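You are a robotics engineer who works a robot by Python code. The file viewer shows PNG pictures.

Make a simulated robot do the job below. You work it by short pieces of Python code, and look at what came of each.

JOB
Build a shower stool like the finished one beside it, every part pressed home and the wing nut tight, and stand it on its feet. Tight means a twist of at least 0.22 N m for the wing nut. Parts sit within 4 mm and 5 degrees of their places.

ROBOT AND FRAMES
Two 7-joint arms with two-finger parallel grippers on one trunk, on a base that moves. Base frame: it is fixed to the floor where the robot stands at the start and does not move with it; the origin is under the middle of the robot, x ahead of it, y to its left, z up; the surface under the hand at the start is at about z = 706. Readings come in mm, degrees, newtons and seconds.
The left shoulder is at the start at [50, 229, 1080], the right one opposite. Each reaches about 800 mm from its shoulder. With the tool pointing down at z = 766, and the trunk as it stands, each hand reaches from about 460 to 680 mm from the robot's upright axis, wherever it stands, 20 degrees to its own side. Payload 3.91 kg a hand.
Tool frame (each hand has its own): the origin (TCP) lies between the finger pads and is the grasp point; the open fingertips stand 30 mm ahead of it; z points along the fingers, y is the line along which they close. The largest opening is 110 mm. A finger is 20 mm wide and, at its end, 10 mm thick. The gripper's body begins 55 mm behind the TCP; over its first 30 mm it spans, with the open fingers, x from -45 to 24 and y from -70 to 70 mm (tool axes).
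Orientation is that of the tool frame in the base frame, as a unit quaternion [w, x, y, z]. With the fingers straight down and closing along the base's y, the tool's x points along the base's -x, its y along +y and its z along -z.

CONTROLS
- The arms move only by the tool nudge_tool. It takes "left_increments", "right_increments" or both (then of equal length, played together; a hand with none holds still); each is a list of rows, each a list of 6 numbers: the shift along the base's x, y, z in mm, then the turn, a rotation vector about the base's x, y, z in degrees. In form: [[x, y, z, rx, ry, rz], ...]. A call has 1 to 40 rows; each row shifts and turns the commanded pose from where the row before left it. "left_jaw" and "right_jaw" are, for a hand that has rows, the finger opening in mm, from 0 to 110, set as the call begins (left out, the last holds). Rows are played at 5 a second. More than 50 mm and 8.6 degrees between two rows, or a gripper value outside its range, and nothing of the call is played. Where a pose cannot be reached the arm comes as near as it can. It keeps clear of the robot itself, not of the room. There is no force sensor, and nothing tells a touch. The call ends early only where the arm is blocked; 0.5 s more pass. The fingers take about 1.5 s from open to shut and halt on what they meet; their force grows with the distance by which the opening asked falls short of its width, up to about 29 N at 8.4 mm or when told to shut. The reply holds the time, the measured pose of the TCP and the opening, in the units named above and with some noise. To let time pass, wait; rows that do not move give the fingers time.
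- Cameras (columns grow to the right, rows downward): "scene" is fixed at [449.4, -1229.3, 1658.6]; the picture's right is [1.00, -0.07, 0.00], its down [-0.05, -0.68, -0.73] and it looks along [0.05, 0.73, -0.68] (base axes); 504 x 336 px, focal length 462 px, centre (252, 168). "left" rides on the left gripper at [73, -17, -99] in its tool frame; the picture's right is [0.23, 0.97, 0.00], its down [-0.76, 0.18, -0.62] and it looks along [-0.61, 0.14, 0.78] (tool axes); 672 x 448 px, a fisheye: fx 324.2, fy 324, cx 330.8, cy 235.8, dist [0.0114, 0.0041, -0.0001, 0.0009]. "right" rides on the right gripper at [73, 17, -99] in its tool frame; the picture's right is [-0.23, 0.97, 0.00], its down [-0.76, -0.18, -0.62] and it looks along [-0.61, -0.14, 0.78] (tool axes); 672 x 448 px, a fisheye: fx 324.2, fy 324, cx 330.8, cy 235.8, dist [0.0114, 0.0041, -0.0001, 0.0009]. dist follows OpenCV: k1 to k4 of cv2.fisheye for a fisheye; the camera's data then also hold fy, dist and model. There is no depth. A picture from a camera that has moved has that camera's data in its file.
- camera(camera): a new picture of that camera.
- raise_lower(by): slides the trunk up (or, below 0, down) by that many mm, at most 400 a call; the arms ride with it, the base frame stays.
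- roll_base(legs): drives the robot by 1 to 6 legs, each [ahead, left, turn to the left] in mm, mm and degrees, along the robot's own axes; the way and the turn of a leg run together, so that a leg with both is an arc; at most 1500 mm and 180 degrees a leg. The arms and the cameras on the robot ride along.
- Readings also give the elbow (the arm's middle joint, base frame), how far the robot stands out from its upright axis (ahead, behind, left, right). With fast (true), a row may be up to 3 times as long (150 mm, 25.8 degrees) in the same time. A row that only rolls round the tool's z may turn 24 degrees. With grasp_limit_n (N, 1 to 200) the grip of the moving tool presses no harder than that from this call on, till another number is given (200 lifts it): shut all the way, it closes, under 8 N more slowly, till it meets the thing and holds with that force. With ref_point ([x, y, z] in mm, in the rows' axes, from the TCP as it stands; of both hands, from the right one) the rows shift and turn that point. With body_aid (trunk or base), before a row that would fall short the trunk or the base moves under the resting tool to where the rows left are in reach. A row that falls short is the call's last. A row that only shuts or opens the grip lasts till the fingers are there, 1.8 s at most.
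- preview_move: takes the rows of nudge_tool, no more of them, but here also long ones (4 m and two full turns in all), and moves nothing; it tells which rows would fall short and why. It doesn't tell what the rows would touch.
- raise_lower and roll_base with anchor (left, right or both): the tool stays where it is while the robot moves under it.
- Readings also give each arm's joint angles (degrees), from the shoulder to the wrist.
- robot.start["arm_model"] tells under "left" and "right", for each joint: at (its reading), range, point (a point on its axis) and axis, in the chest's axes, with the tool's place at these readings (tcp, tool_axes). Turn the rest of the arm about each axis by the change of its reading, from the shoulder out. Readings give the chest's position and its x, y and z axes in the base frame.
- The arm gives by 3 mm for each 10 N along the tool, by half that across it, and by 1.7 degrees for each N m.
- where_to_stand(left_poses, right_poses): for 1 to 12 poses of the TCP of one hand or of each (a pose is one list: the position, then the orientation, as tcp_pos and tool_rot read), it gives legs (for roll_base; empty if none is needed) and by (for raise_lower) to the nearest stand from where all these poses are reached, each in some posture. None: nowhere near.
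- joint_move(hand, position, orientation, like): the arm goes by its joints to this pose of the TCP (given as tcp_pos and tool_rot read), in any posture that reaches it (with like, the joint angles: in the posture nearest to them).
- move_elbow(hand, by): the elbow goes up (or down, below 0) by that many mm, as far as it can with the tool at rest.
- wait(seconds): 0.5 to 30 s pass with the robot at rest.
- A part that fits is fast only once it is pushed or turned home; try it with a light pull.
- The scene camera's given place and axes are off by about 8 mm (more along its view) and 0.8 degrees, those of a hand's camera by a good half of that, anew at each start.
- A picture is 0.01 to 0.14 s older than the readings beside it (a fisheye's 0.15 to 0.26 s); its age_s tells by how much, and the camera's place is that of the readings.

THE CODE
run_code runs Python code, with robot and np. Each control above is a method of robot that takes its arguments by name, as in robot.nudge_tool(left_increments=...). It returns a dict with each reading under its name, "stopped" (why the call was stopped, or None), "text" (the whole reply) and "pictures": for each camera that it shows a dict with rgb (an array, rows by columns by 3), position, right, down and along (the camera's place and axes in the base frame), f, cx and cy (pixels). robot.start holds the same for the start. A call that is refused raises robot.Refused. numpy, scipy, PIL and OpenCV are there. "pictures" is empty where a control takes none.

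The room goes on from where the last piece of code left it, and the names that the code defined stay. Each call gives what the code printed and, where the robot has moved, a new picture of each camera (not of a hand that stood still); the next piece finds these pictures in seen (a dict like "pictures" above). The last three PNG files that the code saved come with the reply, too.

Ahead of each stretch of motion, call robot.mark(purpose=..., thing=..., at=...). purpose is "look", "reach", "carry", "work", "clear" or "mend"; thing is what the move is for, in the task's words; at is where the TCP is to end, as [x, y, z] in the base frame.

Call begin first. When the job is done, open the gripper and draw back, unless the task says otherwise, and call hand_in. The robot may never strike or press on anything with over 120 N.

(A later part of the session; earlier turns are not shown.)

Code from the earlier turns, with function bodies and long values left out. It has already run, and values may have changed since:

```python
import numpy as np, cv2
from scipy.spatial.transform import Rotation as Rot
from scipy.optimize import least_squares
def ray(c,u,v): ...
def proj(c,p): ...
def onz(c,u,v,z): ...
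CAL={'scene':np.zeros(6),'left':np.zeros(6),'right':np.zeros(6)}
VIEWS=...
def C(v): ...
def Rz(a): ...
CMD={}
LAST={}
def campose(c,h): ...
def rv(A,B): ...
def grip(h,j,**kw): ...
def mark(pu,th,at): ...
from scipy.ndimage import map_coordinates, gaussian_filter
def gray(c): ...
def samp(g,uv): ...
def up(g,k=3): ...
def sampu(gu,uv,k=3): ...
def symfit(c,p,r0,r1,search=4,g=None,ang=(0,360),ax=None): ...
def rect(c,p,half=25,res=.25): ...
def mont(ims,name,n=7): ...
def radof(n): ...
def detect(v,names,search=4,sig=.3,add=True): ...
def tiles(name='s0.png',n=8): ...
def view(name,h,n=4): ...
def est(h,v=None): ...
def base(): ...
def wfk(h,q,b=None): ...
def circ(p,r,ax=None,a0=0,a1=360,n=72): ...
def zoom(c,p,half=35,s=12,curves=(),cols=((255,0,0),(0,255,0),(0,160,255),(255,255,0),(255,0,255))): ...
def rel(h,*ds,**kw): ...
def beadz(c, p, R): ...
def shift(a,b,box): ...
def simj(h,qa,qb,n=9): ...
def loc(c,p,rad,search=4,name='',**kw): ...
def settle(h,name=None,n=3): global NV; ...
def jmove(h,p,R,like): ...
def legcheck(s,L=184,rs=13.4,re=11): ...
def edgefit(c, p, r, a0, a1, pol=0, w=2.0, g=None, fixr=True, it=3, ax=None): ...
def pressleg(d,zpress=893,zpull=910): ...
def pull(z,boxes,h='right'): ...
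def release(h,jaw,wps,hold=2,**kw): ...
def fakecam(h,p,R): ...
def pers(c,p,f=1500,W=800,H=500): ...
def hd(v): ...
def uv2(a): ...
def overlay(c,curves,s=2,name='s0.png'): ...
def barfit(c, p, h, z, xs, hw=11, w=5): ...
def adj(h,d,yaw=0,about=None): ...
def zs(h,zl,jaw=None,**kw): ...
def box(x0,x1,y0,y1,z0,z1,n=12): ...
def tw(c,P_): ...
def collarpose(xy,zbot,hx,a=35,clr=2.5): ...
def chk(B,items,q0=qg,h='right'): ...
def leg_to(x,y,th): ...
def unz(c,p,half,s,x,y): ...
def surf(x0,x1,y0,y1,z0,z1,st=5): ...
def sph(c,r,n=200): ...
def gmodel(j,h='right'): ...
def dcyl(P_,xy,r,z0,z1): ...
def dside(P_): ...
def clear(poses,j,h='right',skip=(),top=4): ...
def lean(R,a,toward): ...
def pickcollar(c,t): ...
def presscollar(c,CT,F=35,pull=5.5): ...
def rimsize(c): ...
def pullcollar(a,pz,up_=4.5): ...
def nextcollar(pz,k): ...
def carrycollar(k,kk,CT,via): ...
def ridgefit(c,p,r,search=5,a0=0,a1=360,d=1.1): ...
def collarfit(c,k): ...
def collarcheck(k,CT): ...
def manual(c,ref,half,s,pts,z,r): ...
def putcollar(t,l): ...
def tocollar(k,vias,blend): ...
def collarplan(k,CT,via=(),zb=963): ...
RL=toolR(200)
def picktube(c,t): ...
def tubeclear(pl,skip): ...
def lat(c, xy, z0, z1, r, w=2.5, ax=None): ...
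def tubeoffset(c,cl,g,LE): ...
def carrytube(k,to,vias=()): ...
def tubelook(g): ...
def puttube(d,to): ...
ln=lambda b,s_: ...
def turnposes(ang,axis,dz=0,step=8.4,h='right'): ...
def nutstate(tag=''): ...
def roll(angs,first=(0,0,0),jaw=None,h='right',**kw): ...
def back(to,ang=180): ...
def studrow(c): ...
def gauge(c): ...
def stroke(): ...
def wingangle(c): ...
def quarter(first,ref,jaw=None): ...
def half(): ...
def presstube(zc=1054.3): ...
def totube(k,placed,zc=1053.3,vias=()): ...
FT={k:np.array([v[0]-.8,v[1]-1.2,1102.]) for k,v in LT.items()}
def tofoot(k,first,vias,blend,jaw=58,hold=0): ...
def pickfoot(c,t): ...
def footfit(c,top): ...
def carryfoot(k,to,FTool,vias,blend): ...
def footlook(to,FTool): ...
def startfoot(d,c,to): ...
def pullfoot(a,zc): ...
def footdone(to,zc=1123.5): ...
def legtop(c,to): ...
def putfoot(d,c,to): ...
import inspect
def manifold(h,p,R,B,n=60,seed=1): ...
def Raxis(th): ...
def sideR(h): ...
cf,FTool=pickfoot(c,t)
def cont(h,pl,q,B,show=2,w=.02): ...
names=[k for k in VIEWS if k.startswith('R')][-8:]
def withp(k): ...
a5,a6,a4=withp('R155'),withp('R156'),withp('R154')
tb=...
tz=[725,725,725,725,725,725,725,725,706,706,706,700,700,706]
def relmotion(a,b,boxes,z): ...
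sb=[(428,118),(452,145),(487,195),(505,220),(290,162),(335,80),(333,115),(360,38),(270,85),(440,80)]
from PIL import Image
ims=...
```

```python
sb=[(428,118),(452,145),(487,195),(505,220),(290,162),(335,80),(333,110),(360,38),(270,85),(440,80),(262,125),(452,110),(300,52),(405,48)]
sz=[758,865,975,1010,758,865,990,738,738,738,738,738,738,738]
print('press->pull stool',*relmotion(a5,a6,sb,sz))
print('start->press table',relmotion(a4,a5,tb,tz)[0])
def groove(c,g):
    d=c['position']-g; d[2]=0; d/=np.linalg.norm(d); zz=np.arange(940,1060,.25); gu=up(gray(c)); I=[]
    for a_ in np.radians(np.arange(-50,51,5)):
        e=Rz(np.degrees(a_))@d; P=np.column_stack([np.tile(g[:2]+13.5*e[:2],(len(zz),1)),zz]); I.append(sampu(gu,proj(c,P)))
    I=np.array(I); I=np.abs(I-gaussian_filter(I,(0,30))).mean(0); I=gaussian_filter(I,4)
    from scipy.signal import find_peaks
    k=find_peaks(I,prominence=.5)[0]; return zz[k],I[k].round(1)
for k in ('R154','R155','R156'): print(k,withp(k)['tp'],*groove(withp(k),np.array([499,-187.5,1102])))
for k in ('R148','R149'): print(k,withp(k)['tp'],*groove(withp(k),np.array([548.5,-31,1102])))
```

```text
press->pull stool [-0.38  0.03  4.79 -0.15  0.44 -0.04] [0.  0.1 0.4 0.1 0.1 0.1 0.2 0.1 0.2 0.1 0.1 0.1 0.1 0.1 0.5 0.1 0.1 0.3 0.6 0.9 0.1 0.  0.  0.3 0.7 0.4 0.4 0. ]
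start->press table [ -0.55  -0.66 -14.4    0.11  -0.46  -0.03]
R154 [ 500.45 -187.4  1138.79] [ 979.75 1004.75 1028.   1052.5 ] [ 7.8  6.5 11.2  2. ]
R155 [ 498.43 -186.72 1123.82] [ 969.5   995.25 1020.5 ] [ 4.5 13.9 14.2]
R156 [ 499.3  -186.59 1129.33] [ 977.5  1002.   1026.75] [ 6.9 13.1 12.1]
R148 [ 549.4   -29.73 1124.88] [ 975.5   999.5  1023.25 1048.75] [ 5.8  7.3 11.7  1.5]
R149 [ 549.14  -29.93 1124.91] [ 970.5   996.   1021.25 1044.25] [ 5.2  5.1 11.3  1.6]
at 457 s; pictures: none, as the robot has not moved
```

```python
np.set_printoptions(precision=1)
p,R=CMD['right']; mark('mend','foot',[p[0],p[1],1156])
r=zs('right',[1133,1141,1150,1156])
c=settle('right'); g=FT['NR']; top=c['tp']+c['tR']@FTool; f=footfit(c,top); e=f[0]+c['tR'][:,2]*35.5; print('foot top',top,f,'end',e, 'in grip',shift(withp('R152'),c,(290,170,388,262)))
n,v,w=lat(c,g,1055,1088,13.5,3.5); print('lateral leg',v,'foot end',n@e[:2],w)
print('stool vs first hover',relmotion(withp('R152'),c,[(428,114),(445,132),(487,185),(293,150),(333,70),(340,35),(268,85),(440,85),(263,120),(448,110),(300,42),(400,45)],[758,865,985,758,865,738,738,738,738,738,738,738])[0], c['tp']-withp('R152')['tp'])
mont([zoom(c,g+[0,0,10],55,7),zoom(c,g+[0,0,10],55,7,[circ(g,12.8),circ(e,17),circ(f[0],19.5),circ(g-[0,0,40],13.5,n=30)])],'s0.png',2)
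```

```text
right tcp [ 499.4 -188.1 1157.4] err [ 1.2 -1.2  1.4] rot [-0.1 -0.   0.1] jaw 40.7 q [-41 120  56 118 114 -89  64] elb [ 451 -483 1347]
foot top [ 496.7 -188.8 1148.6] (array([ 498.2, -188.5, 1148.6]), (np.float64(18.8), np.float64(20.0)), np.float64(32.4360344629321)) end [ 498.2 -188.6 1113.1] in grip (-0.17, 1.02)
lateral leg -260.2121035134845 foot end -260.7214787077618 0.67
stool vs first hover [-3.4  1.7 -5.1 -0.3  0.2  0.2] [-4.8 -0.6 -7.4]
at 458 s; pictures: scene, right, s0.png
```

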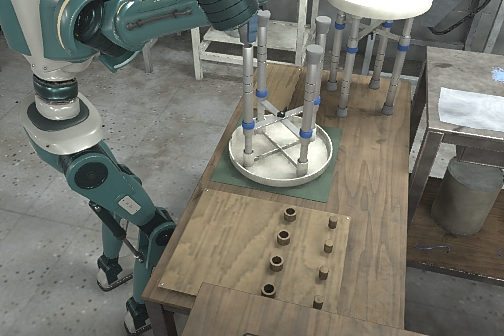

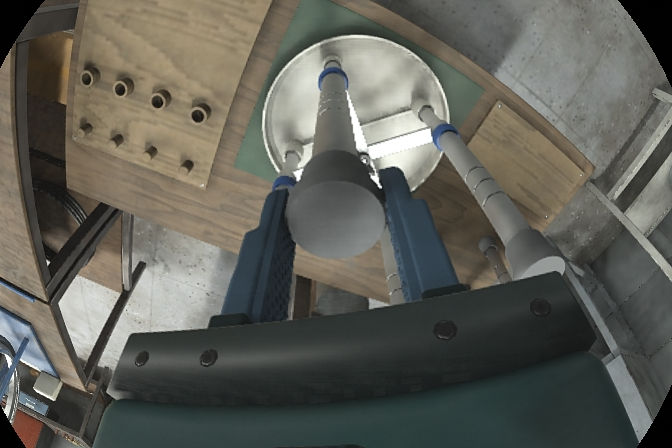

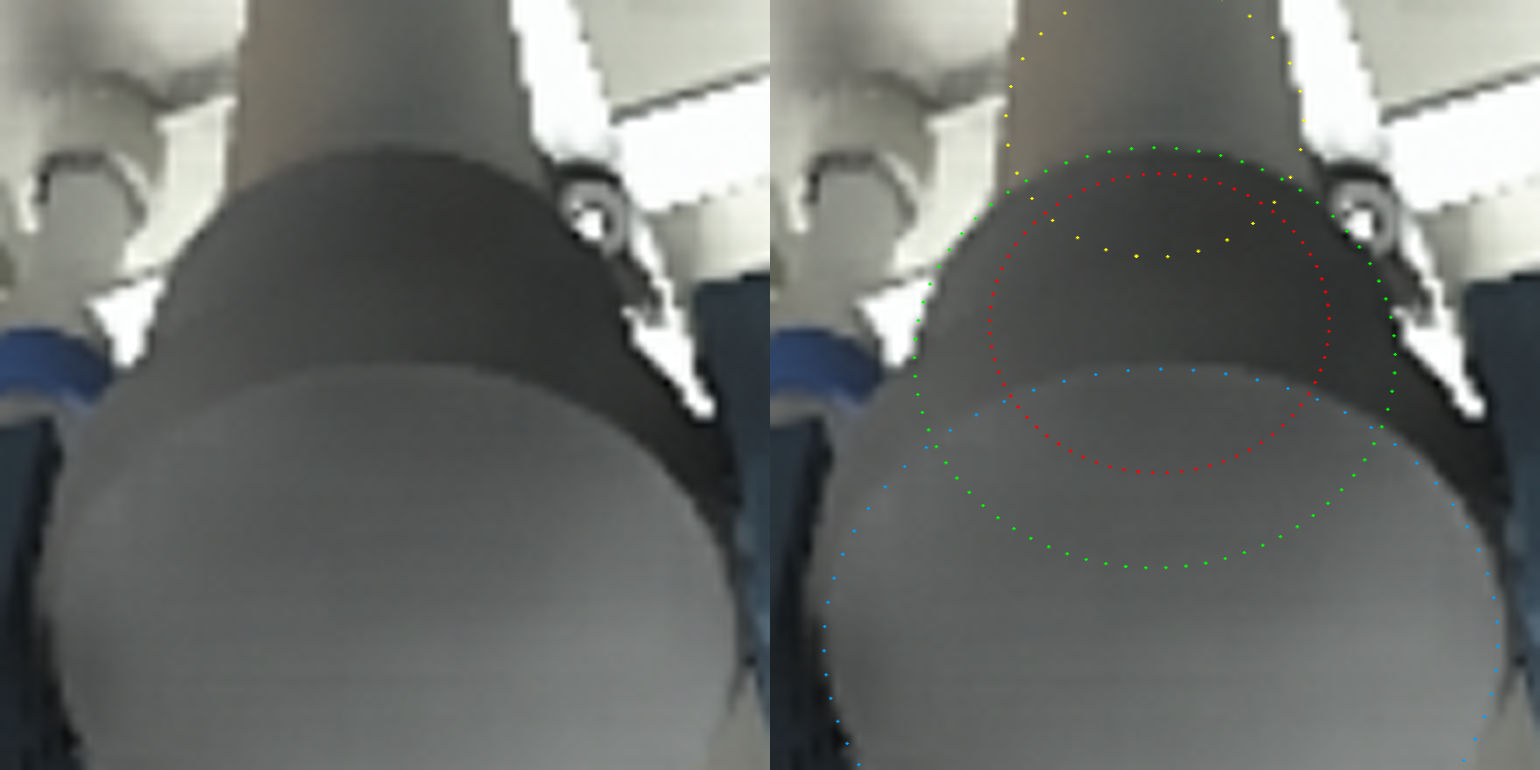

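```python
p,R=CMD['right']; mark('mend','foot',[p[0],p[1],1122])
r=rel('right',(0,0.3,-6),(0,0,-14),v=7,blend=3); b=settle('right'); print('in grip',shift(c,b,(290,170,388,262)),b['tp'])
if b['tp'][2]-CMD['right'][0][2]<4.5:
    r=zs('right',[1130,1124,1119,1115,1112,1110,1109]); a=settle('right'); print(a['tp'],'foot moved in grip',shift(c,a,(290,170,388,262)))
    print('vs first press',relmotion(a5,a,tb,tz)[0])
    if a['tp'][2]<1127:
        b=pullfoot(a,1123.5)
        np.set_printoptions(precision=2); print('table',relmotion(a,b,tb,tz)[0],'stool',relmotion(a,b,sb,sz)[0]); np.set_printoptions(precision=1)
```

```text
right tcp [ 501.1 -187.7 1135.9] err [ 2.9 -1.1 -0.1] rot [-0.1 -0.2  0.1] jaw 40.7 q [-43 120  54 119 112 -86  65] elb [ 454 -481 1341]
in grip (-0.02, 0.65) [ 499.8 -187.7 1137.1]
right tcp [ 500.4 -187.3 1124.4] err [ 2.2 -0.7 15.4] rot [-0.1 -0.7  0. ] jaw 40.7 q [-44 119  53 120 110 -84  65] elb [ 456 -483 1339]
[ 499.4 -186.3 1124. ] foot moved in grip (-0.09, 0.05)
vs first press [ 0.   0.2 -0.1  0.  -0.   0. ]
right tcp [ 501.6 -187.5 1122.9] err [ 3.4 -0.9 -5.6] rot [ 0.  -0.2  0.1] jaw 40.7 q [-44 119  54 120 110 -85  65] elb [ 455 -485 1331]
z 1124.0 1123.7 grooves (0.48, 1.76) collar (0.62, 2.26) foot (0.25, 1.26)
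table [-0.31 -1.13 -0.11 -0.11  0.57  0.  ] stool [ 0.02 -0.21 -0.35 -0.13  0.53 -0.14]
at 464 s; pictures: scene, right
```

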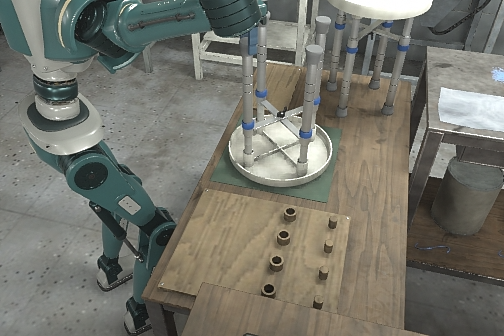

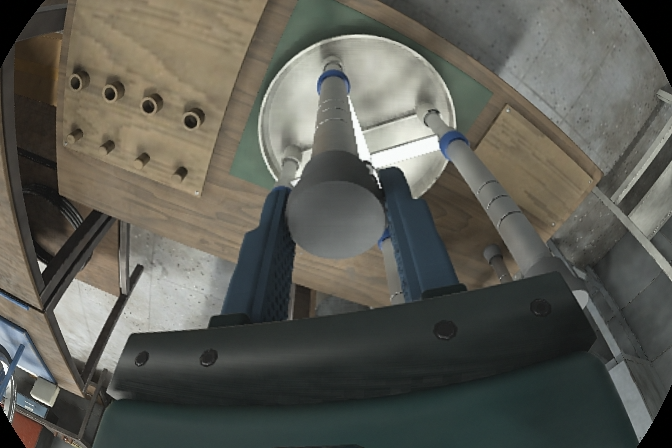

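```python
for k,(h,v) in VIEWS.items():
    if h in('right','left'):
        try:
            p_,R_=campose(v,h); print(k,np.round(p_,1),end=' | ')
        except Exception as e: print(k,'?',end=' | ')
```

```text
L0 [414.  -51.1 962.7] | R0 [ 346.9 -394.9  979.8] | Lt [ 0.  0. -0.] | Rt [ 0. -0. -0.] | R1 [ 514.6 -340.2 1049.2] | L1 [ 488.1    8.3 1033.1] | R2 [ 599.6 -409.8  989.5] | L2 [ 528.9  403.3 1000.9] | R3 [ 599.9 -410.9  890.6] | R4 [ 653.9 -237.7  948.4] | R5 [ 653.9 -237.1  904.5] | R6 [ 652.2 -237.5  906.5] | R7 [ 654.3 -238.5 1016.4] | R7b [ 654.4 -238.4 1016.5] | R11 [ 574.6 -487.8  999.7] | R12 [707.  -84.  951.2] | R13 [706.4 -85.  903.8] | R14 [704.9 -83.  906.9] | R15 [ 547.8 -565.1  990.7] | R16 [ 548.4 -566.2  888.6] | R17 [551.4 -31.3 951.4] | R18 [550.2 -30.3 904.8] | R19 [549.8 -31.6 907.7] | R20 [ 522.1 -643.5  989.1] | R21 [ 499.  -187.   949.4] | R22 [ 497.2 -184.7  903.8] | R23 [ 498.9 -186.8  908.5] | R24 [ 477.2 -402.9 1079.1] | L25 [ 656.7  218.5 1001.4] | L26 [654.7 211.5 740.3] | L27 [659.6 242.6 739.9] | L28 [ 607.6 -144.7  997.7] | R29 [ 477.2 -402.9 1079. ] | L30 [ 603.8 -146.1  970.5] | R31 [ 477.2 -402.8 1079. ] | L32 [ 604.2 -144.6  859.3] | R33 [ 476.5 -401.6 1080.1] | L34 [ 605.5 -146.5  866.1] | L35 [ 603.7 -146.   859.7] | L36 [ 603.6 -146.8  865.2] | L37 [583.7 224.1 783.8] | L38 [583.9 222.3 742.3] | L39 [ 576.7 -149.9  999.7] | R40 [ 478.3 -402.3 1080. ] | L41 [ 575.6 -145.7  973.1] | R42 [ 478.3 -402.3 1080. ] | L43 [ 574.6 -148.   882.9] | L44 [ 575.1 -146.9  862.1] | L45 [ 573.7 -146.6  870. ] | R46 [ 478.1 -402.2 1080.1] | L47 [ 574.4 -146.4  862.2] | L48 [ 470.8  182.7 1050. ] | R49 [ 476.2 -403.  1079.4] | R50 [ 641.6 -426.4  783.9] | R51 [ 642.5 -426.6  741.2] | R52 [689.2 -76.6 999.6] | R53 [690.7 -75.3 972.8] | R54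 [690.  -73.1 886.4] | R55 [691.5 -73.2 888.8] | R56 [ 608.  -521.7  778.5] | R57 [ 607.6 -523.1  739.3] | R58 [ 638.5 -231.5  997.2] | L59 [ 470.   182.5 1049.8] | R60 [ 643.1 -231.   970.6] | R61 [ 641.8 -230.2  886.3] | R62 [ 643.6 -230.3  886.6] | R63 [ 472.3 -452.4  778.6] | R64 [ 470.8 -453.3  741.2] | R65 [536.  -23.5 999. ] | R66 [536.5 -23.4 972.9] | R67 [537.6 -23.2 886.3] | R68 [538.5 -24.4 887.5] | R69 [ 477.1 -527.7  779.8] | R70 [ 475.2 -528.7  740.8] | R71 [ 485.2 -182.6  996.2] | R72 [ 487.9 -178.2  972.5] | R73 [ 486.3 -178.6  884.7] | R74 [ 487.1 -179.4  887. ] | L75 [ 469.6  183.8 1179.6] | R76 [ 486.7 -178.7 1015. ] | R77 [ 628.7 -678.4  991.1] | R78 [ 630.9 -681.8  889.6] | R79 [ 705.4  -81.  1159. ] | L80 [ 469.5  183.9 1179.8] | R81 [ 704.4  -79.8 1052.8] | L82 [ 468.2  183.  1181.3] | R83 [ 704.9  -78.9 1055. ] | R84 [ 656.4 -602.1  990.6] | R85 [ 656.7 -601.   890. ] | R86 [ 655.3 -237.7 1157.1] | L87 [ 471.5  182.1 1180.8] | R88 [ 655.1 -234.9 1053.4] | L89 [ 468.2  183.7 1180.9] | R90 [ 655.2 -234.7 1055. ] | L91 [ 468.8  182.  1045. ] | R92 [ 585.5 -638.9  796.4] | R93 [ 584.5 -641.4  740.3] | R94 [ 604.2 -135.8  899.1] | L95 [ 468.8  182.  1044.8] | R96 [ 603.1 -133.7  883.1] | R97 [ 601.5 -132.7  880.1] | R98 [ 602.2 -131.2  880.1] | R99 [ 602.5 -133.5  880. ] | R100 [ 602.6 -132.   878.7] | R101 [ 602.6 -132.8  879.6] | R102 [ 601.4 -132.2  878.6] | R103 [ 601.3 -131.3  878.9] | R104 [ 602.4 -131.8  879.3] | R105 [ 602.4 -131.4  879.1] | R106 [ 601.4 -133.7  879.9] | R107 [ 601.7 -131.4  880.9] | R108 [ 602.5 -131.   876.9] | R109 [ 602.5 -130.5  876.9] | R110 [ 603.5 -132.5  878.2] | R111 [ 601.3 -132.   876.4] | L112 [ 469.7  182.6 1179.1] | R113 [ 602.9 -131.  1009.1] | R114 [ 683.8 -523.8  991.5] | R115 [ 682.2 -525.1  890.4] | R116 [ 549.4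  -25.6 1161. ] | L117 [ 471.2  182.8 1181.5] | R118 [ 549.6  -30.4 1053.5] | R119 [ 550.4  -32.2 1057.5] | R120 [ 712.1 -447.9  990. ] | R121 [ 708.6 -446.1  889.3] | R122 [ 500.1 -187.2 1159.3] | L123 [ 469.9  182.6 1181.1] | R124 [ 498.  -186.  1054.8] | R125 [ 500.1 -187.6 1055.8] | R126 [ 499.  -187.9 1174.9] | R127 [ 517.8 -391.2  797.4] | R128 [ 518.9 -391.8  750.7] | R129 [ 703.5  -82.6 1166. ] | L130 [ 470.1  182.6 1179. ] | R131 [ 706.4  -79.2 1134.7] | R132 [ 705.8  -78.6 1124.5] | R133 [ 706.3  -78.  1125.2] | R134 [ 428.1 -515.2  796.5] | R135 [ 427.2 -513.1  751.9] | R136 [ 655.2 -236.5 1166.7] | L137 [ 469.8  181.8 1179.3] | R138 [ 657.4 -237.2 1136. ] | R139 [ 656.  -234.9 1125.8] | R140 [ 658.4 -236.6 1125.6] | R141 [ 332.9 -552.2  796.2] | R142 [ 335.3 -551.7  751.3] | R143 [ 553.4  -28.8 1164.7] | L144 [ 471.1  182.8 1179.4] | R145 [ 553.3  -28.8 1164.4] | L146 [ 471.1  182.8 1124.7] | R147 [ 548.4  -31.6 1136.2] | R148 [ 549.4  -29.7 1124.9] | R149 [ 549.1  -29.9 1124.9] | R150 [ 401.3 -376.   794.9] | R151 [ 402.5 -373.8  750.2] | R152 [ 502.9 -187.3 1164.3] | L153 [ 470.   183.1 1123.1] | R154 [ 500.5 -187.4 1138.8] | R155 [ 498.4 -186.7 1123.8] | R156 [ 499.3 -186.6 1129.3] | R157 [ 498.1 -187.8 1156.9] | R158 [ 499.8 -187.7 1137.1] | R159 [ 499.4 -186.3 1124. ] | R160 [ 499.7 -187.4 1123.7] |
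at 464 s; pictures: none, as the robot has not moved
```

```python
from scipy.ndimage import map_coordinates
def photo(a,b,P,sig=1.0,extra=None):
    ga=gaussian_filter(gray(a).astype(float),sig); gb=gaussian_filter(gray(b).astype(float),sig)
    uv=proj(a,P); ok=(uv[:,0]>15)&(uv[:,0]<657)&(uv[:,1]>8)&(uv[:,1]<262)&~((uv[:,0]>225)&(uv[:,0]<450)&(uv[:,1]>140))
    if extra is not None: ok&=extra(uv)
    P=P[ok]; uv=uv[ok]; Ia=map_coordinates(ga,[uv[:,1],uv[:,0]],order=1)
    def f(x):
        c=dict(a); Rr=Rot.from_rotvec(np.radians(x[3:6])).as_matrix(); c['position']=a['tp']+x[:3]+Rr@(a['position']-a['tp'])
        for k in('right','down','along'): c[k]=Rr@a[k]
        w=proj(c,P); return map_coordinates(gb,[w[:,1],w[:,0]],order=1,mode='nearest')*(1+x[6]/100)-Ia
    x=np.zeros(7)
    s=least_squares(f,x,loss='soft_l1',f_scale=2,diff_step=None,x_scale=[1,1,1,.2,.2,.2,1],jac=lambda x:np.column_stack([(f(x+d)-f(x-d))/(2*d.sum()) for d in np.diag([.1,.1,.1,.03,.03,.03,.1])]))
    return s.x[:6],len(P),np.median(np.abs(s.fun))
LEGS=np.array([[706,-80],[656,-236],[549,-31],[500,-187.5]])
def nolegs(a,ztop):
    m=np.zeros((448,672),np.uint8)
    for g in LEGS:
        for z in np.arange(705,ztop,6):
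            w=proj(a,circ([g[0],g[1],z],25,n=12))
            if np.all(np.isfinite(w)) and (np.array([g[0],g[1],z])-a['position'])@a['along']>30: cv2.fillConvexPoly(m,cv2.convexHull(w.astype(np.int32)),1)
    return lambda uv: m[np.clip(uv[:,1].astype(int),0,447),np.clip(uv[:,0].astype(int),0,671)]==0
rim=np.vstack([circ([603,-133.5,738],r_,n=500) for r_ in np.arange(150,166,1.5)])
gx,gy=np.meshgrid(np.arange(380,900,3.),np.arange(-700,350,3.)); T=np.column_stack([gx.ravel(),gy.ravel(),np.full(gx.size,701.)])
T=T[(np.linalg.norm(T[:,:2]-[603,-133.5],axis=1)>190)&(T[:,:2]@[.948,-.318]>420)&(T[:,:2]@[.317,.948]>-500)&(np.linalg.norm(T[:,:2]-[603,-133.5],axis=1)<420)]
pairs={'upFR':('R5','R6'),'upFL':('R13','R14'),'upNL':('R18','R19'),'upNR':('R22','R23'),'colFL':('R54','R55'),'colFR':('R61','R62'),'colNL':('R67','R68'),'colNR':('R73','R74'),
 'loFL':('R81','R83'),'loFR':('R88','R90'),'loNL':('R118','R119'),'loNR':('R124','R125'),'ftFL':('R132','R133'),'ftFR':('R139','R140'),'ftNL':('R148','R149'),'ftNR1':('R155','R156'),'ftNR2':('R159','R160')}
np.set_printoptions(precision=2)
for n_,(ka,kb) in pairs.items():
    a_,b_=withp(ka),withp(kb); ex=nolegs(a_,930 if n_[:2] in('up','co') else 1110)
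    s1=photo(a_,b_,rim,1.5,ex); s2=photo(a_,b_,T,1.5,ex)
    print(f'{n_:6s} seat',s1[0],s1[1],round(s1[2],1),' table',s2[0],s2[1],round(s2[2],1))
np.set_printoptions(precision=1)
```

```text
upFR   seat [ 0.11 -0.42 -0.21  0.1   0.09 -0.08] 1701 0.5  table [-0.75 -0.38  0.34  0.01  0.04 -0.19] 12394 0.5
upFL   seat [ 0.53  0.07 -0.11  0.    0.17  0.04] 1544 1.0  table [-0.45  2.37  1.71  0.05 -0.22  0.19] 13275 0.6
upNL   seat [ 0.07  0.44 -0.37 -0.21  0.01 -0.28] 1783 1.3  table [-2.29 -2.95  3.56  0.53  0.3   0.3 ] 10003 0.8
upNR   seat [-0.16 -0.09  0.18  0.01 -0.08  0.03] 2420 1.2  table [ 1.62 -0.88  4.56 -0.24  0.68  0.16] 13100 0.7
colFL  seat [-1.49 -1.74  3.88  1.16  0.7   0.52] 1599 1.5  table [0.4  0.23 2.83 0.47 0.44 0.06] 8284 0.5
colFR  seat [ 1.43 -0.35  0.08  0.48  0.72  0.36] 778 1.4  table [1.58 0.41 0.62 0.19 0.56 0.13] 14088 0.4
colNL  seat [-0.63  0.2  -0.27 -0.14  0.05  0.04] 1815 1.2  table [ 0.23 -1.62  1.72  0.27  0.41  0.08] 9466 0.5
colNR  seat [-0.2  -0.23  0.37  0.49  0.54  0.12] 2498 1.4  table [-0.03  0.86  1.26  0.3   0.67  0.02] 12085 0.5
loFL   seat [ 1.83  1.31 -0.43 -0.19  0.36  0.08] 1885 1.4  table [-0.64  0.01  1.2   0.08 -0.    0.12] 12995 0.3
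loFR   seat [ 1.8  -2.75 -1.18  0.55  0.25  0.08] 1550 1.6  table [ 0.03 -0.06  0.7   0.07  0.03 -0.01] 13152 0.6
loNL   seat [-0.01  1.89 -0.48 -0.41 -0.1  -0.34] 2093 1.6  table [ 0.21 -2.54  2.44  0.14  0.23  0.21] 12366 0.5
loNR   seat [-0.11 -0.75 -0.29  0.11 -0.04  0.01] 2463 0.9  table [ 2.53 -0.64  1.81 -0.09  0.36  0.2 ] 16012 0.4
ftFL   seat [ 2.45  1.99 -0.87 -0.46  0.65 -0.03] 1837 2.2  table [ 1.06 -0.27  0.02 -0.16  0.47 -0.05] 13164 0.5
ftFR   seat [ 0.5  -0.    0.28 -0.17  0.41  0.3 ] 1791 2.4  table [ 0.75 -1.02  0.12 -0.06  0.5   0.02] 12872 0.6
ftNL   seat [ 2.4  -0.18  0.51 -0.02  0.44 -0.11] 1892 1.3  table [ 0.56 -1.07  0.31  0.05  0.23  0.03] 11818 0.4
ftNR1  seat [-3.35 -3.14  3.86  0.28 -0.05  0.12] 2551 2.6  table [-0.62 -0.45  4.73 -0.08  0.42 -0.06] 15836 0.5
ftNR2  seat [-0.76 -3.17 -0.52  0.25  0.4   0.  ] 2566 2.6  table [-0.5  -1.38 -0.01 -0.08  0.55  0.01] 15773 0.5
at 464 s; pictures: none, as the robot has not moved
```

```python
ims=[]
for k in ('R54','R55','R61','R62'):
    ims.append(cv2.resize(withp(k)['rgb'][20:300,190:490].astype(np.uint8),None,fx=2.6,fy=2.6,interpolation=cv2.INTER_CUBIC))
Image.fromarray(np.vstack([np.hstack(ims[:2]),np.hstack(ims[2:])])).save('s0.png')
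for k in ('R53','R54','R55','R61','R62','R67','R68','R73','R74'):
    c_=withp(k); print(k,c_['tp'],c_['tR'][:,2],c_['tR'][:,0])
```

```text
R53 [690.7 -75.3 972.8] [ 0.5 -0.3 -0.8] [ 0.7 -0.4  0.6]
R54 [690.  -73.1 886.4] [ 0.5 -0.3 -0.8] [ 0.7 -0.4  0.6]
R55 [691.5 -73.2 888.8] [ 0.5 -0.3 -0.8] [ 0.7 -0.4  0.6]
R61 [ 641.8 -230.2  886.3] [ 0.5 -0.3 -0.8] [ 0.7 -0.4  0.6]
R62 [ 643.6 -230.3  886.6] [ 0.5 -0.3 -0.8] [ 0.7 -0.4  0.6]
R67 [537.6 -23.2 886.3] [ 0.5 -0.3 -0.8] [ 0.7 -0.4  0.6]
R68 [538.5 -24.4 887.5] [ 0.5 -0.3 -0.8] [ 0.7 -0.4  0.6]
R73 [ 486.3 -178.6  884.7] [ 0.5 -0.3 -0.8] [ 0.7 -0.4  0.6]
R74 [ 487.1 -179.4  887. ] [ 0.5 -0.3 -0.8] [ 0.7 -0.4  0.6]
at 464 s; pictures: s0.png
```

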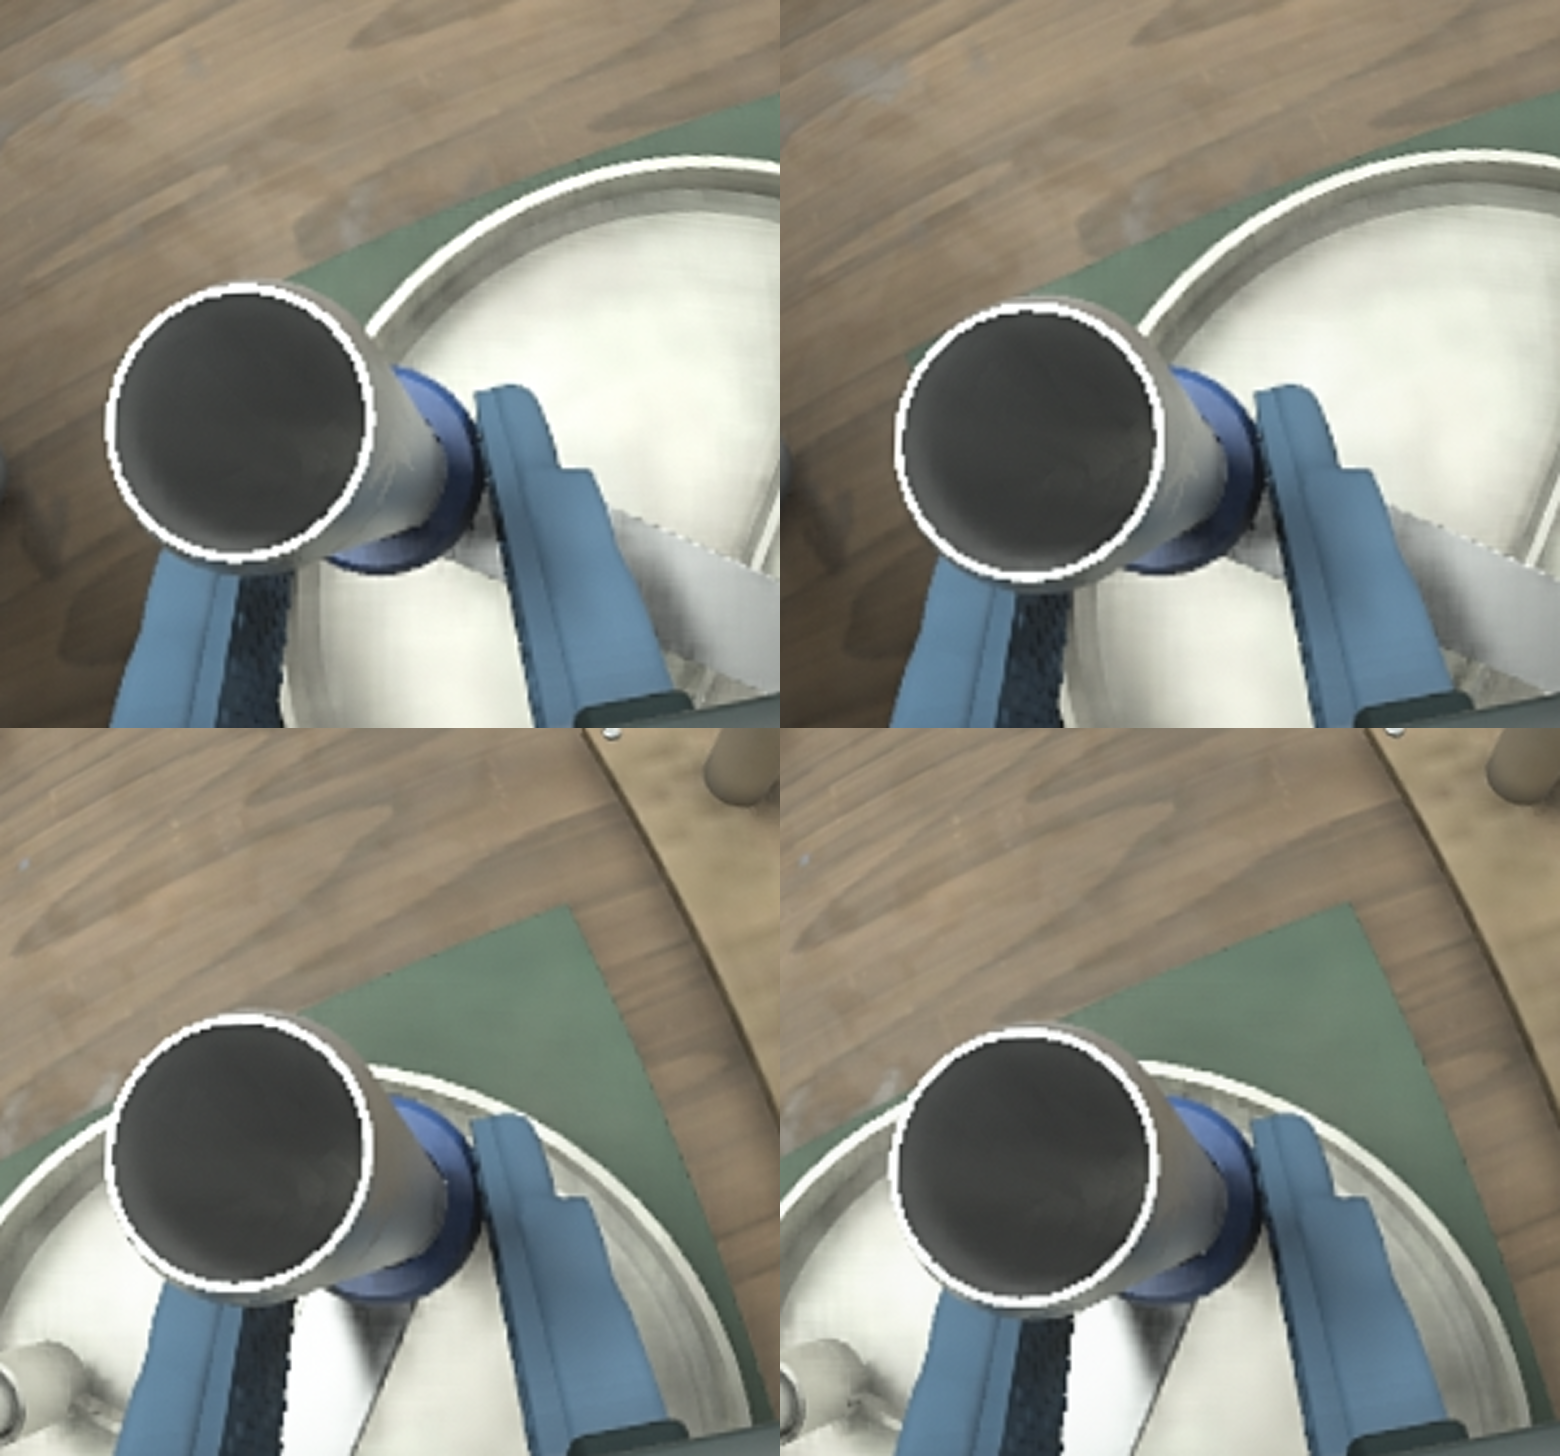

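```python
def legring(c):
    g=gray(c).astype(float); G=gaussian_filter(g,.6)
    # bright ring: rays in the camera frame
    cx,cy=283.,185.; 
    for it in range(3):
        pts=[]
        for a_ in np.radians(np.arange(0,360,4)):
            rr=np.arange(42,62,.1); I=map_coordinates(G,[cy+rr*np.sin(a_),cx+rr*np.cos(a_)],order=1); d=np.gradient(gaussian_filter(I,3)); k=d.argmax(); pts.append([cx+rr[k]*np.cos(a_),cy+rr[k]*np.sin(a_)])
        pts=np.array(pts); s=least_squares(lambda x:np.linalg.norm(pts-x[:2],axis=1)-x[2],[cx,cy,50],loss='cauchy',f_scale=1.); cx,cy=s.x[:2]
    D=np.array([ray(c,*q_)[1] for q_ in pts]); D/=np.linalg.norm(D,axis=1)[:,None]
    o=c['position']; z0=None
    def f(x):
        P=o+D*((x[2]-o[2])/D[:,2])[:,None]; return np.linalg.norm(P[:,:2]-x[:2],axis=1)-11.3
    m=D.mean(0); P0=o+m*78; s2=least_squares(f,P0,loss='cauchy',f_scale=.1)
    col=c['tp']+c['tR'][:,2]*25
    return np.round(s.x,2),round(np.linalg.norm(s2.x-col),2)
for ka,kb in (('R54','R55'),('R61','R62'),('R67','R68'),('R73','R74')):
    print(ka,legring(withp(ka)),kb,legring(withp(kb)))
```

```text
R54 (array([281.7, 182.2,  49.1]), np.float64(74.31)) R55 (array([285.4, 189.4,  49.4]), np.float64(74.36))
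R61 (array([281.1, 183.1,  49. ]), np.float64(74.29)) R62 (array([283.2, 188.4,  49.2]), np.float64(74.25))
R67 (array([280.6, 180.9,  49. ]), np.float64(74.38)) R68 (array([282.2, 181.8,  49.1]), np.float64(74.28))
R73 (array([280.7, 179.6,  49.3]), np.float64(74.87)) R74 (array([281.4, 186. ,  49.5]), np.float64(74.78))
at 464 s; pictures: none, as the robot has not moved
```

```python
p=footdone('NR')
print([k for k in VIEWS if VIEWS[k][0]=='scene'], CAL.keys())
S=view('S200','scene',8); L=settle('left')
Image.fromarray(cv2.resize(S['rgb'][0:336,0:260].astype(np.uint8),None,fx=4,fy=4,interpolation=cv2.INTER_CUBIC)).save('s0.png')
Image.fromarray(cv2.resize(L['rgb'][0:260,0:330].astype(np.uint8),None,fx=4,fy=4,interpolation=cv2.INTER_CUBIC)).save('s1.png')
S0=robot.start['pictures']['scene']
Image.fromarray(cv2.resize(S0['rgb'][0:336,0:260].astype(np.uint8),None,fx=4,fy=4,interpolation=cv2.INTER_CUBIC)).save('s2.png')
print(robot.start['chest position'],robot.start['stands out'],robot.start['trunk travel left (down, up)'])
```

```text
['S0', 'Sx', 'Sy'] dict_keys(['scene', 'left', 'right'])
[-0.2, -0.4, 1080.7] [458.0, 295.0, 295.0, 594.0] [-300.0, 203.0]
at 465 s; pictures: scene, s0.png, s1.png, s2.png
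```

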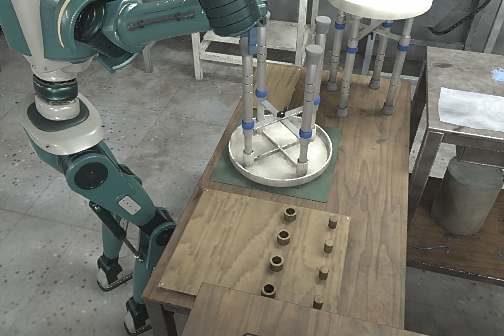

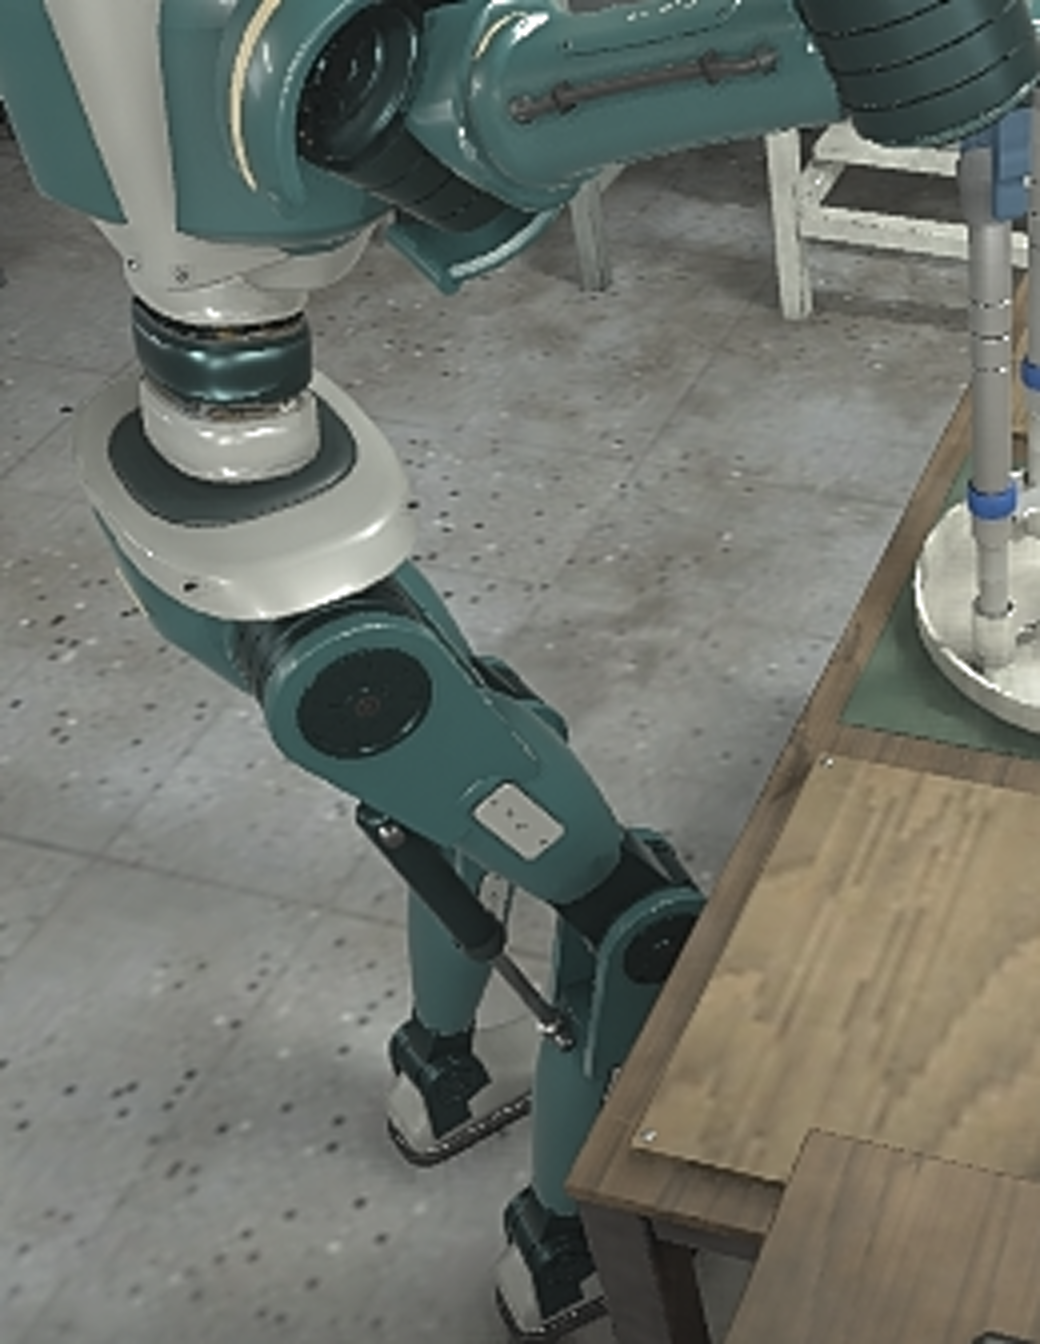

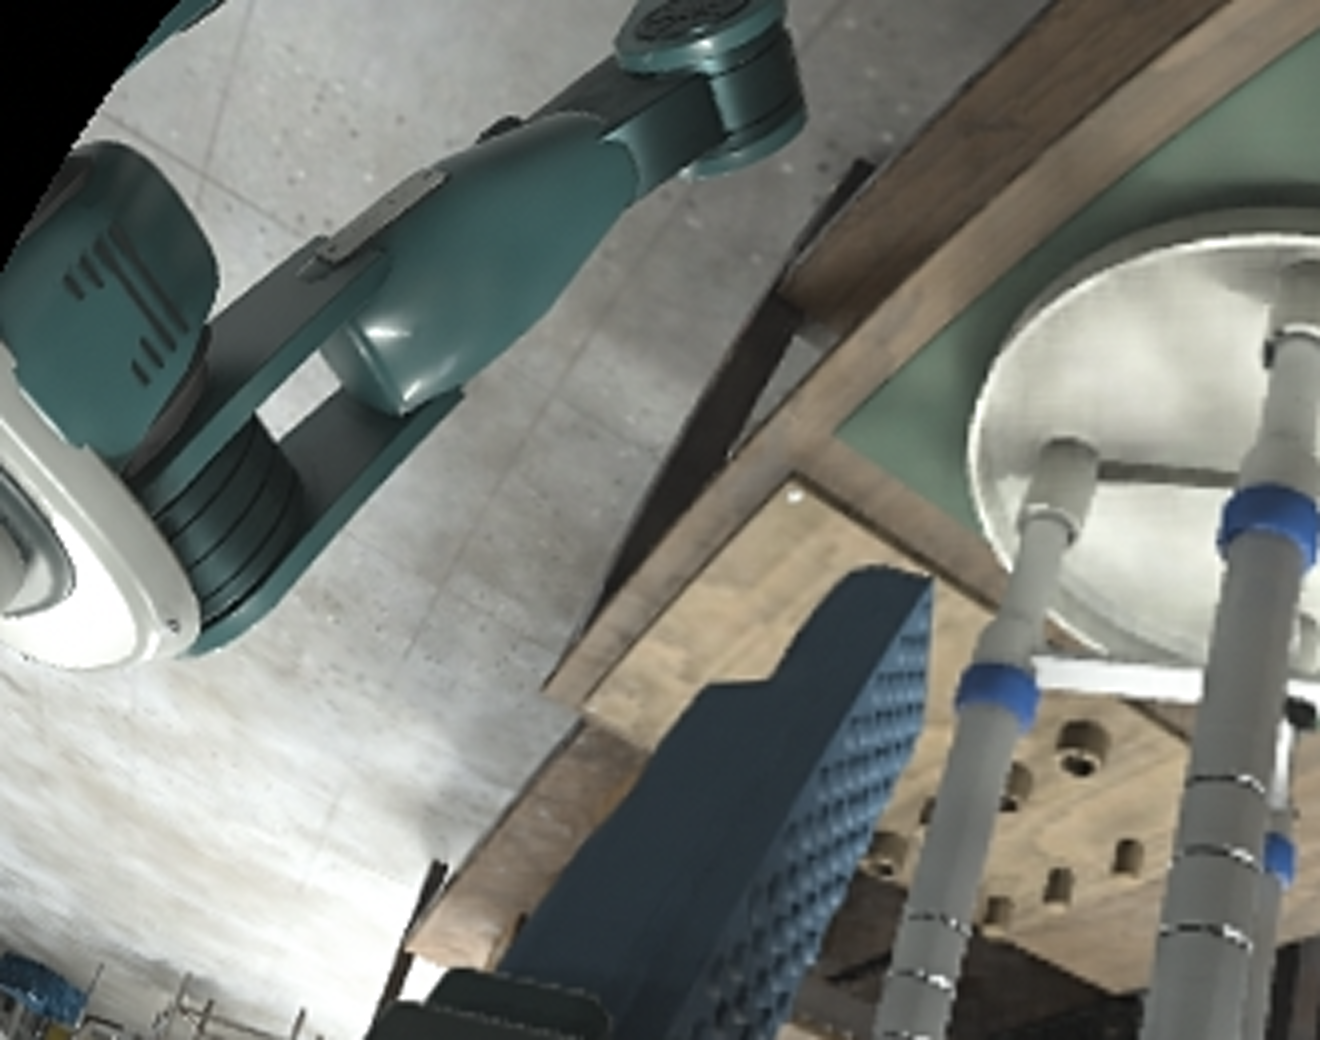

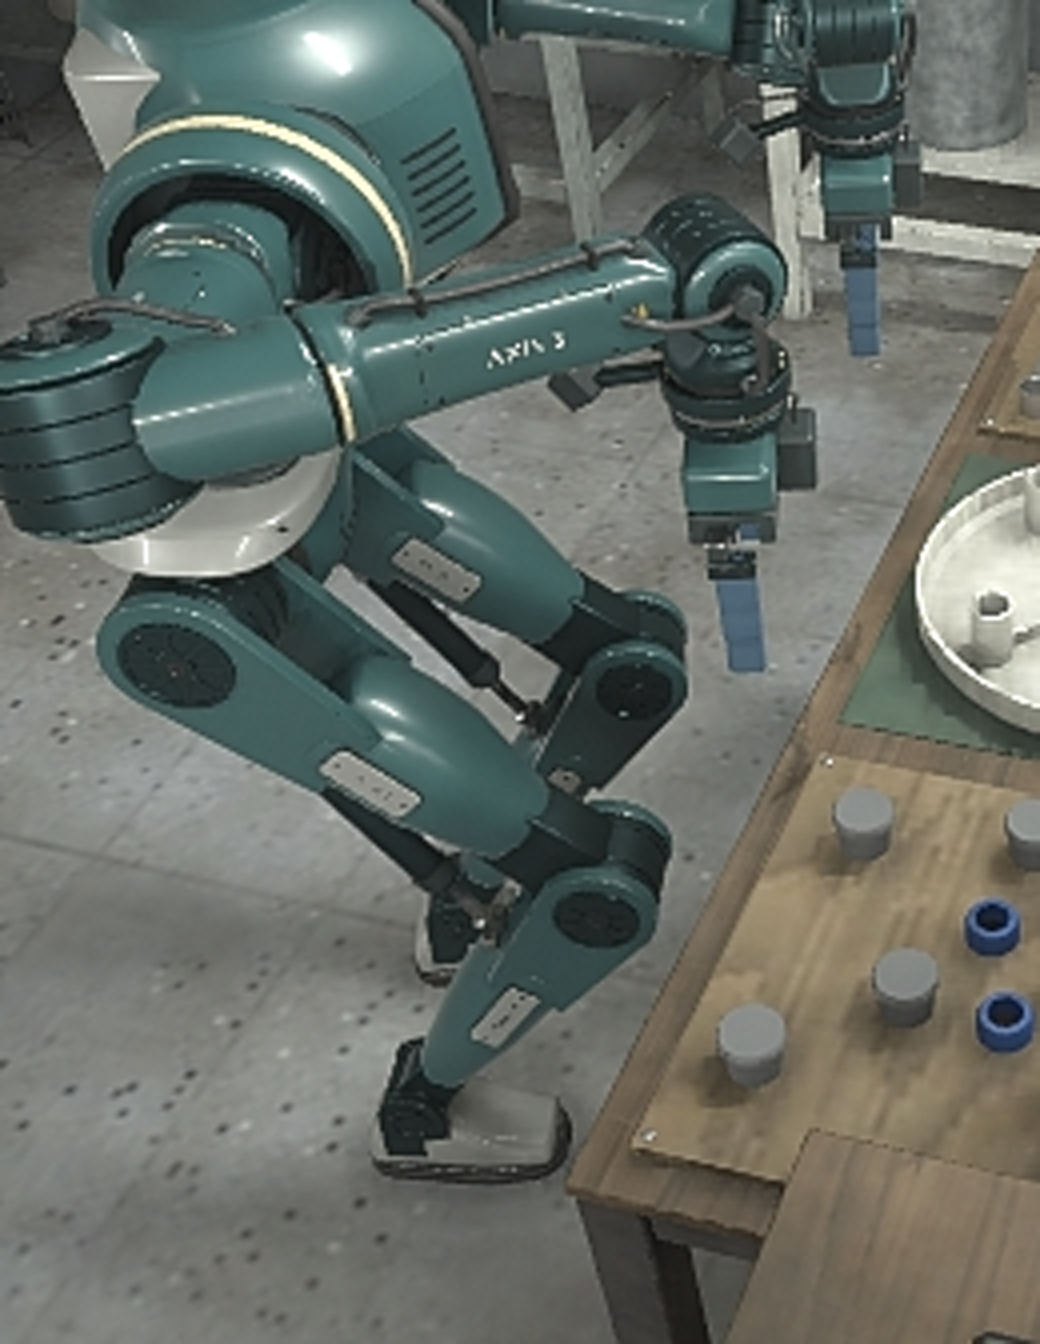

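```python
Bs=(0,0,0,1080.7); Bn=base()
def b2w(B,p): return Rz(B[2])@np.array([p[0],p[1],0])+[B[0],B[1],p[2]]
px=lambda u,v:np.array([(u+.5)/4-.5,(v+.5)/4-.5])
def f(x):
    return np.concatenate([proj(S,b2w(Bs,(x[0],x[1],Bs[3]-x[2])))-px(177,665),proj(S,b2w(Bn,(x[0],x[1],Bn[3]-x[2])))-px(365,705)])
s=least_squares(f,[0,-170,400]); print('hip',s.x,s.fun); hip=s.x
def onplane(B,uv,y):
    o,d=ray(S,*uv); Rb=Rz(B[2]); o=Rb.T@(o-[B[0],B[1],0]); d=Rb.T@d; return o+d*(y-o[1])/d[1]
for y in (hip[1],hip[1]+15):
    print(y,'knee start',onplane(Bs,px(597,917),y),'front',onplane(Bs,px(660,905),y),'now',onplane(Bn,px(662,945),y),'ankle',onplane(Bs,px(410,1120),y))
n_=np.array([.948,-.318])
for y in (hip[1],hip[1]+15):
    k=onplane(Bs,px(597,917),y); kf=onplane(Bs,px(660,905),y)
    for B_ in (Bn,):
        for lat_ in (y,y+80,-y):
            w=b2w(B_,(kf[0],lat_,kf[2])); print('knee front at trunk 1080',w,'n.p',n_@w[:2])
print(wfk('right',np.array(LAST['right_joint angles']))[2])
print(L['position'],[onz(L,*px(*uv),z) for uv in ((783,290),(1050,0)) for z in (200,300)])
```

```text
hip [ -72.8 -258.3  304.7] [ 0.4  5.  -1.8 -3.7]
-258.3055126325488 knee start [ 175.9 -258.3  507.1] front [ 227.5 -258.3  518.2] now [  77.7 -258.3  574.2] ankle [ -30.4 -258.3  241. ]
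-243.3055126325488 knee start [ 171.7 -243.3  489.5] front [ 224.1 -243.3  500.7] now [  83.5 -243.3  555.1] ankle [ -37.8 -243.3  219.3]
knee front at trunk 1080 [ 367.  -261.3  518.2] n.p 431.03668719935456
knee front at trunk 1080 [ 322.2 -195.1  518.2] n.p 367.45197093888214
knee front at trunk 1080 [ 77.4 166.4 518.2] n.p 20.429618967941742
knee front at trunk 1080 [ 355.8 -250.8  500.7] n.p 417.040673433721
knee front at trunk 1080 [ 310.9 -184.6  500.7] n.p 353.45595717324846
knee front at trunk 1080 [ 83.  152.1 500.7] n.p 30.27787379998529
[[ 167.5 -283.3 1225.5]
 [ 203.6 -336.6 1225.5]
 [ 275.3 -386.4 1257.4]
 [ 453.5 -486.  1333.6]
 [ 480.6 -391.8 1331.9]
 [ 498.4 -189.4 1313.6]
 [ 498.7 -189.6 1258.6]]
[ 420.8  275.9 1180.6] [array([ 247.5, -623.8,  200. ]), array([ 265.2, -532. ,  300. ]), array([ 368.2, -225.3,  200. ]), array([ 373.6, -174.1,  300. ])]
at 465 s; pictures: none, as the robot has not moved
```

```python
print('foot outer edge start',onz(S,*px(400,1172),5),onz(S,*px(540,1178),5),'left foot heel',onz(S,*px(430,982),5))
Rb=Rz(Bn[2]); tob=lambda p:Rb.T@(p-[Bn[0],Bn[1],0])
print('now heel R',tob(onz(S,*px(535,1340),5)),'heel L',tob(onz(S,*px(425,1163),5)))
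for y in (-150,-165,-180):
    print(y,'hip',onplane(Bs,px(177,665),y),onplane(Bn,px(365,705),y),'knee start',onplane(Bs,px(597,917),y),'front',onplane(Bs,px(660,905),y),'now',onplane(Bn,px(662,945),y),'ankle',onplane(Bs,px(410,1120),y))
# right knee inner face centre in left cam vs plane
o,d=ray(L,*px(700,12)); o=tob(o); d=Rb.T@d
for y in (-60,-80,-100): print('left cam knee inner',o+d*(y-o[1])/d[1])
o,d=ray(L,*px(805,110)); o=tob(o); d=Rb.T@d
for y in (-150,-165,-180): print('left cam knee front outer',o+d*(y-o[1])/d[1])
Image.fromarray(cv2.resize(L['rgb'].astype(np.uint8),None,fx=2,fy=2,interpolation=cv2.INTER_CUBIC)).save('s1.png')
Image.fromarray(cv2.resize(robot.start['pictures']['left']['rgb'].astype(np.uint8),None,fx=2,fy=2,interpolation=cv2.INTER_CUBIC)).save('s2.png')
Image.fromarray(cv2.resize(robot.start['pictures']['right']['rgb'].astype(np.uint8),None,fx=2,fy=2,interpolation=cv2.INTER_CUBIC)).save('s0.png')
```

```text
foot outer edge start [-109.7 -157.7    5. ] [  33.7 -173.5    5. ] left foot heel [-120.2   85.3    5. ]
now heel R [ -83.6 -154.1    5. ] heel L [-84.5  89.    5. ]
-150 hip [-125.8 -150.   699.1] [ -49.  -150.   813.1] knee start [ 145.5 -150.   379.6] front [ 202.8 -150.   391.9] now [ 119.3 -150.   436.6] ankle [ -83.7 -150.    83.9]
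-165 hip [-117.9 -165.   712.4] [ -52.1 -165.   826.2] knee start [ 149.7 -165.   397.3] front [ 206.3 -165.   409.4] now [ 113.5 -165.   455.7] ankle [ -76.4 -165.   105.7]
-180 hip [-109.9 -180.   725.6] [ -55.2 -180.   839.4] knee start [ 153.9 -180.   414.9] front [ 209.7 -180.   426.9] now [ 107.8 -180.   474.7] ankle [ -69.  -180.   127.4]
left cam knee inner [181.8 -60.  564.7]
left cam knee inner [145.7 -80.  507.8]
left cam knee inner [ 109.5 -100.   450.9]
left cam knee front outer [ 198.8 -150.   523.6]
left cam knee front outer [ 180.5 -165.   491.4]
left cam knee front outer [ 162.2 -180.   459.2]
at 465 s; pictures: s1.png, s2.png, s0.png
```

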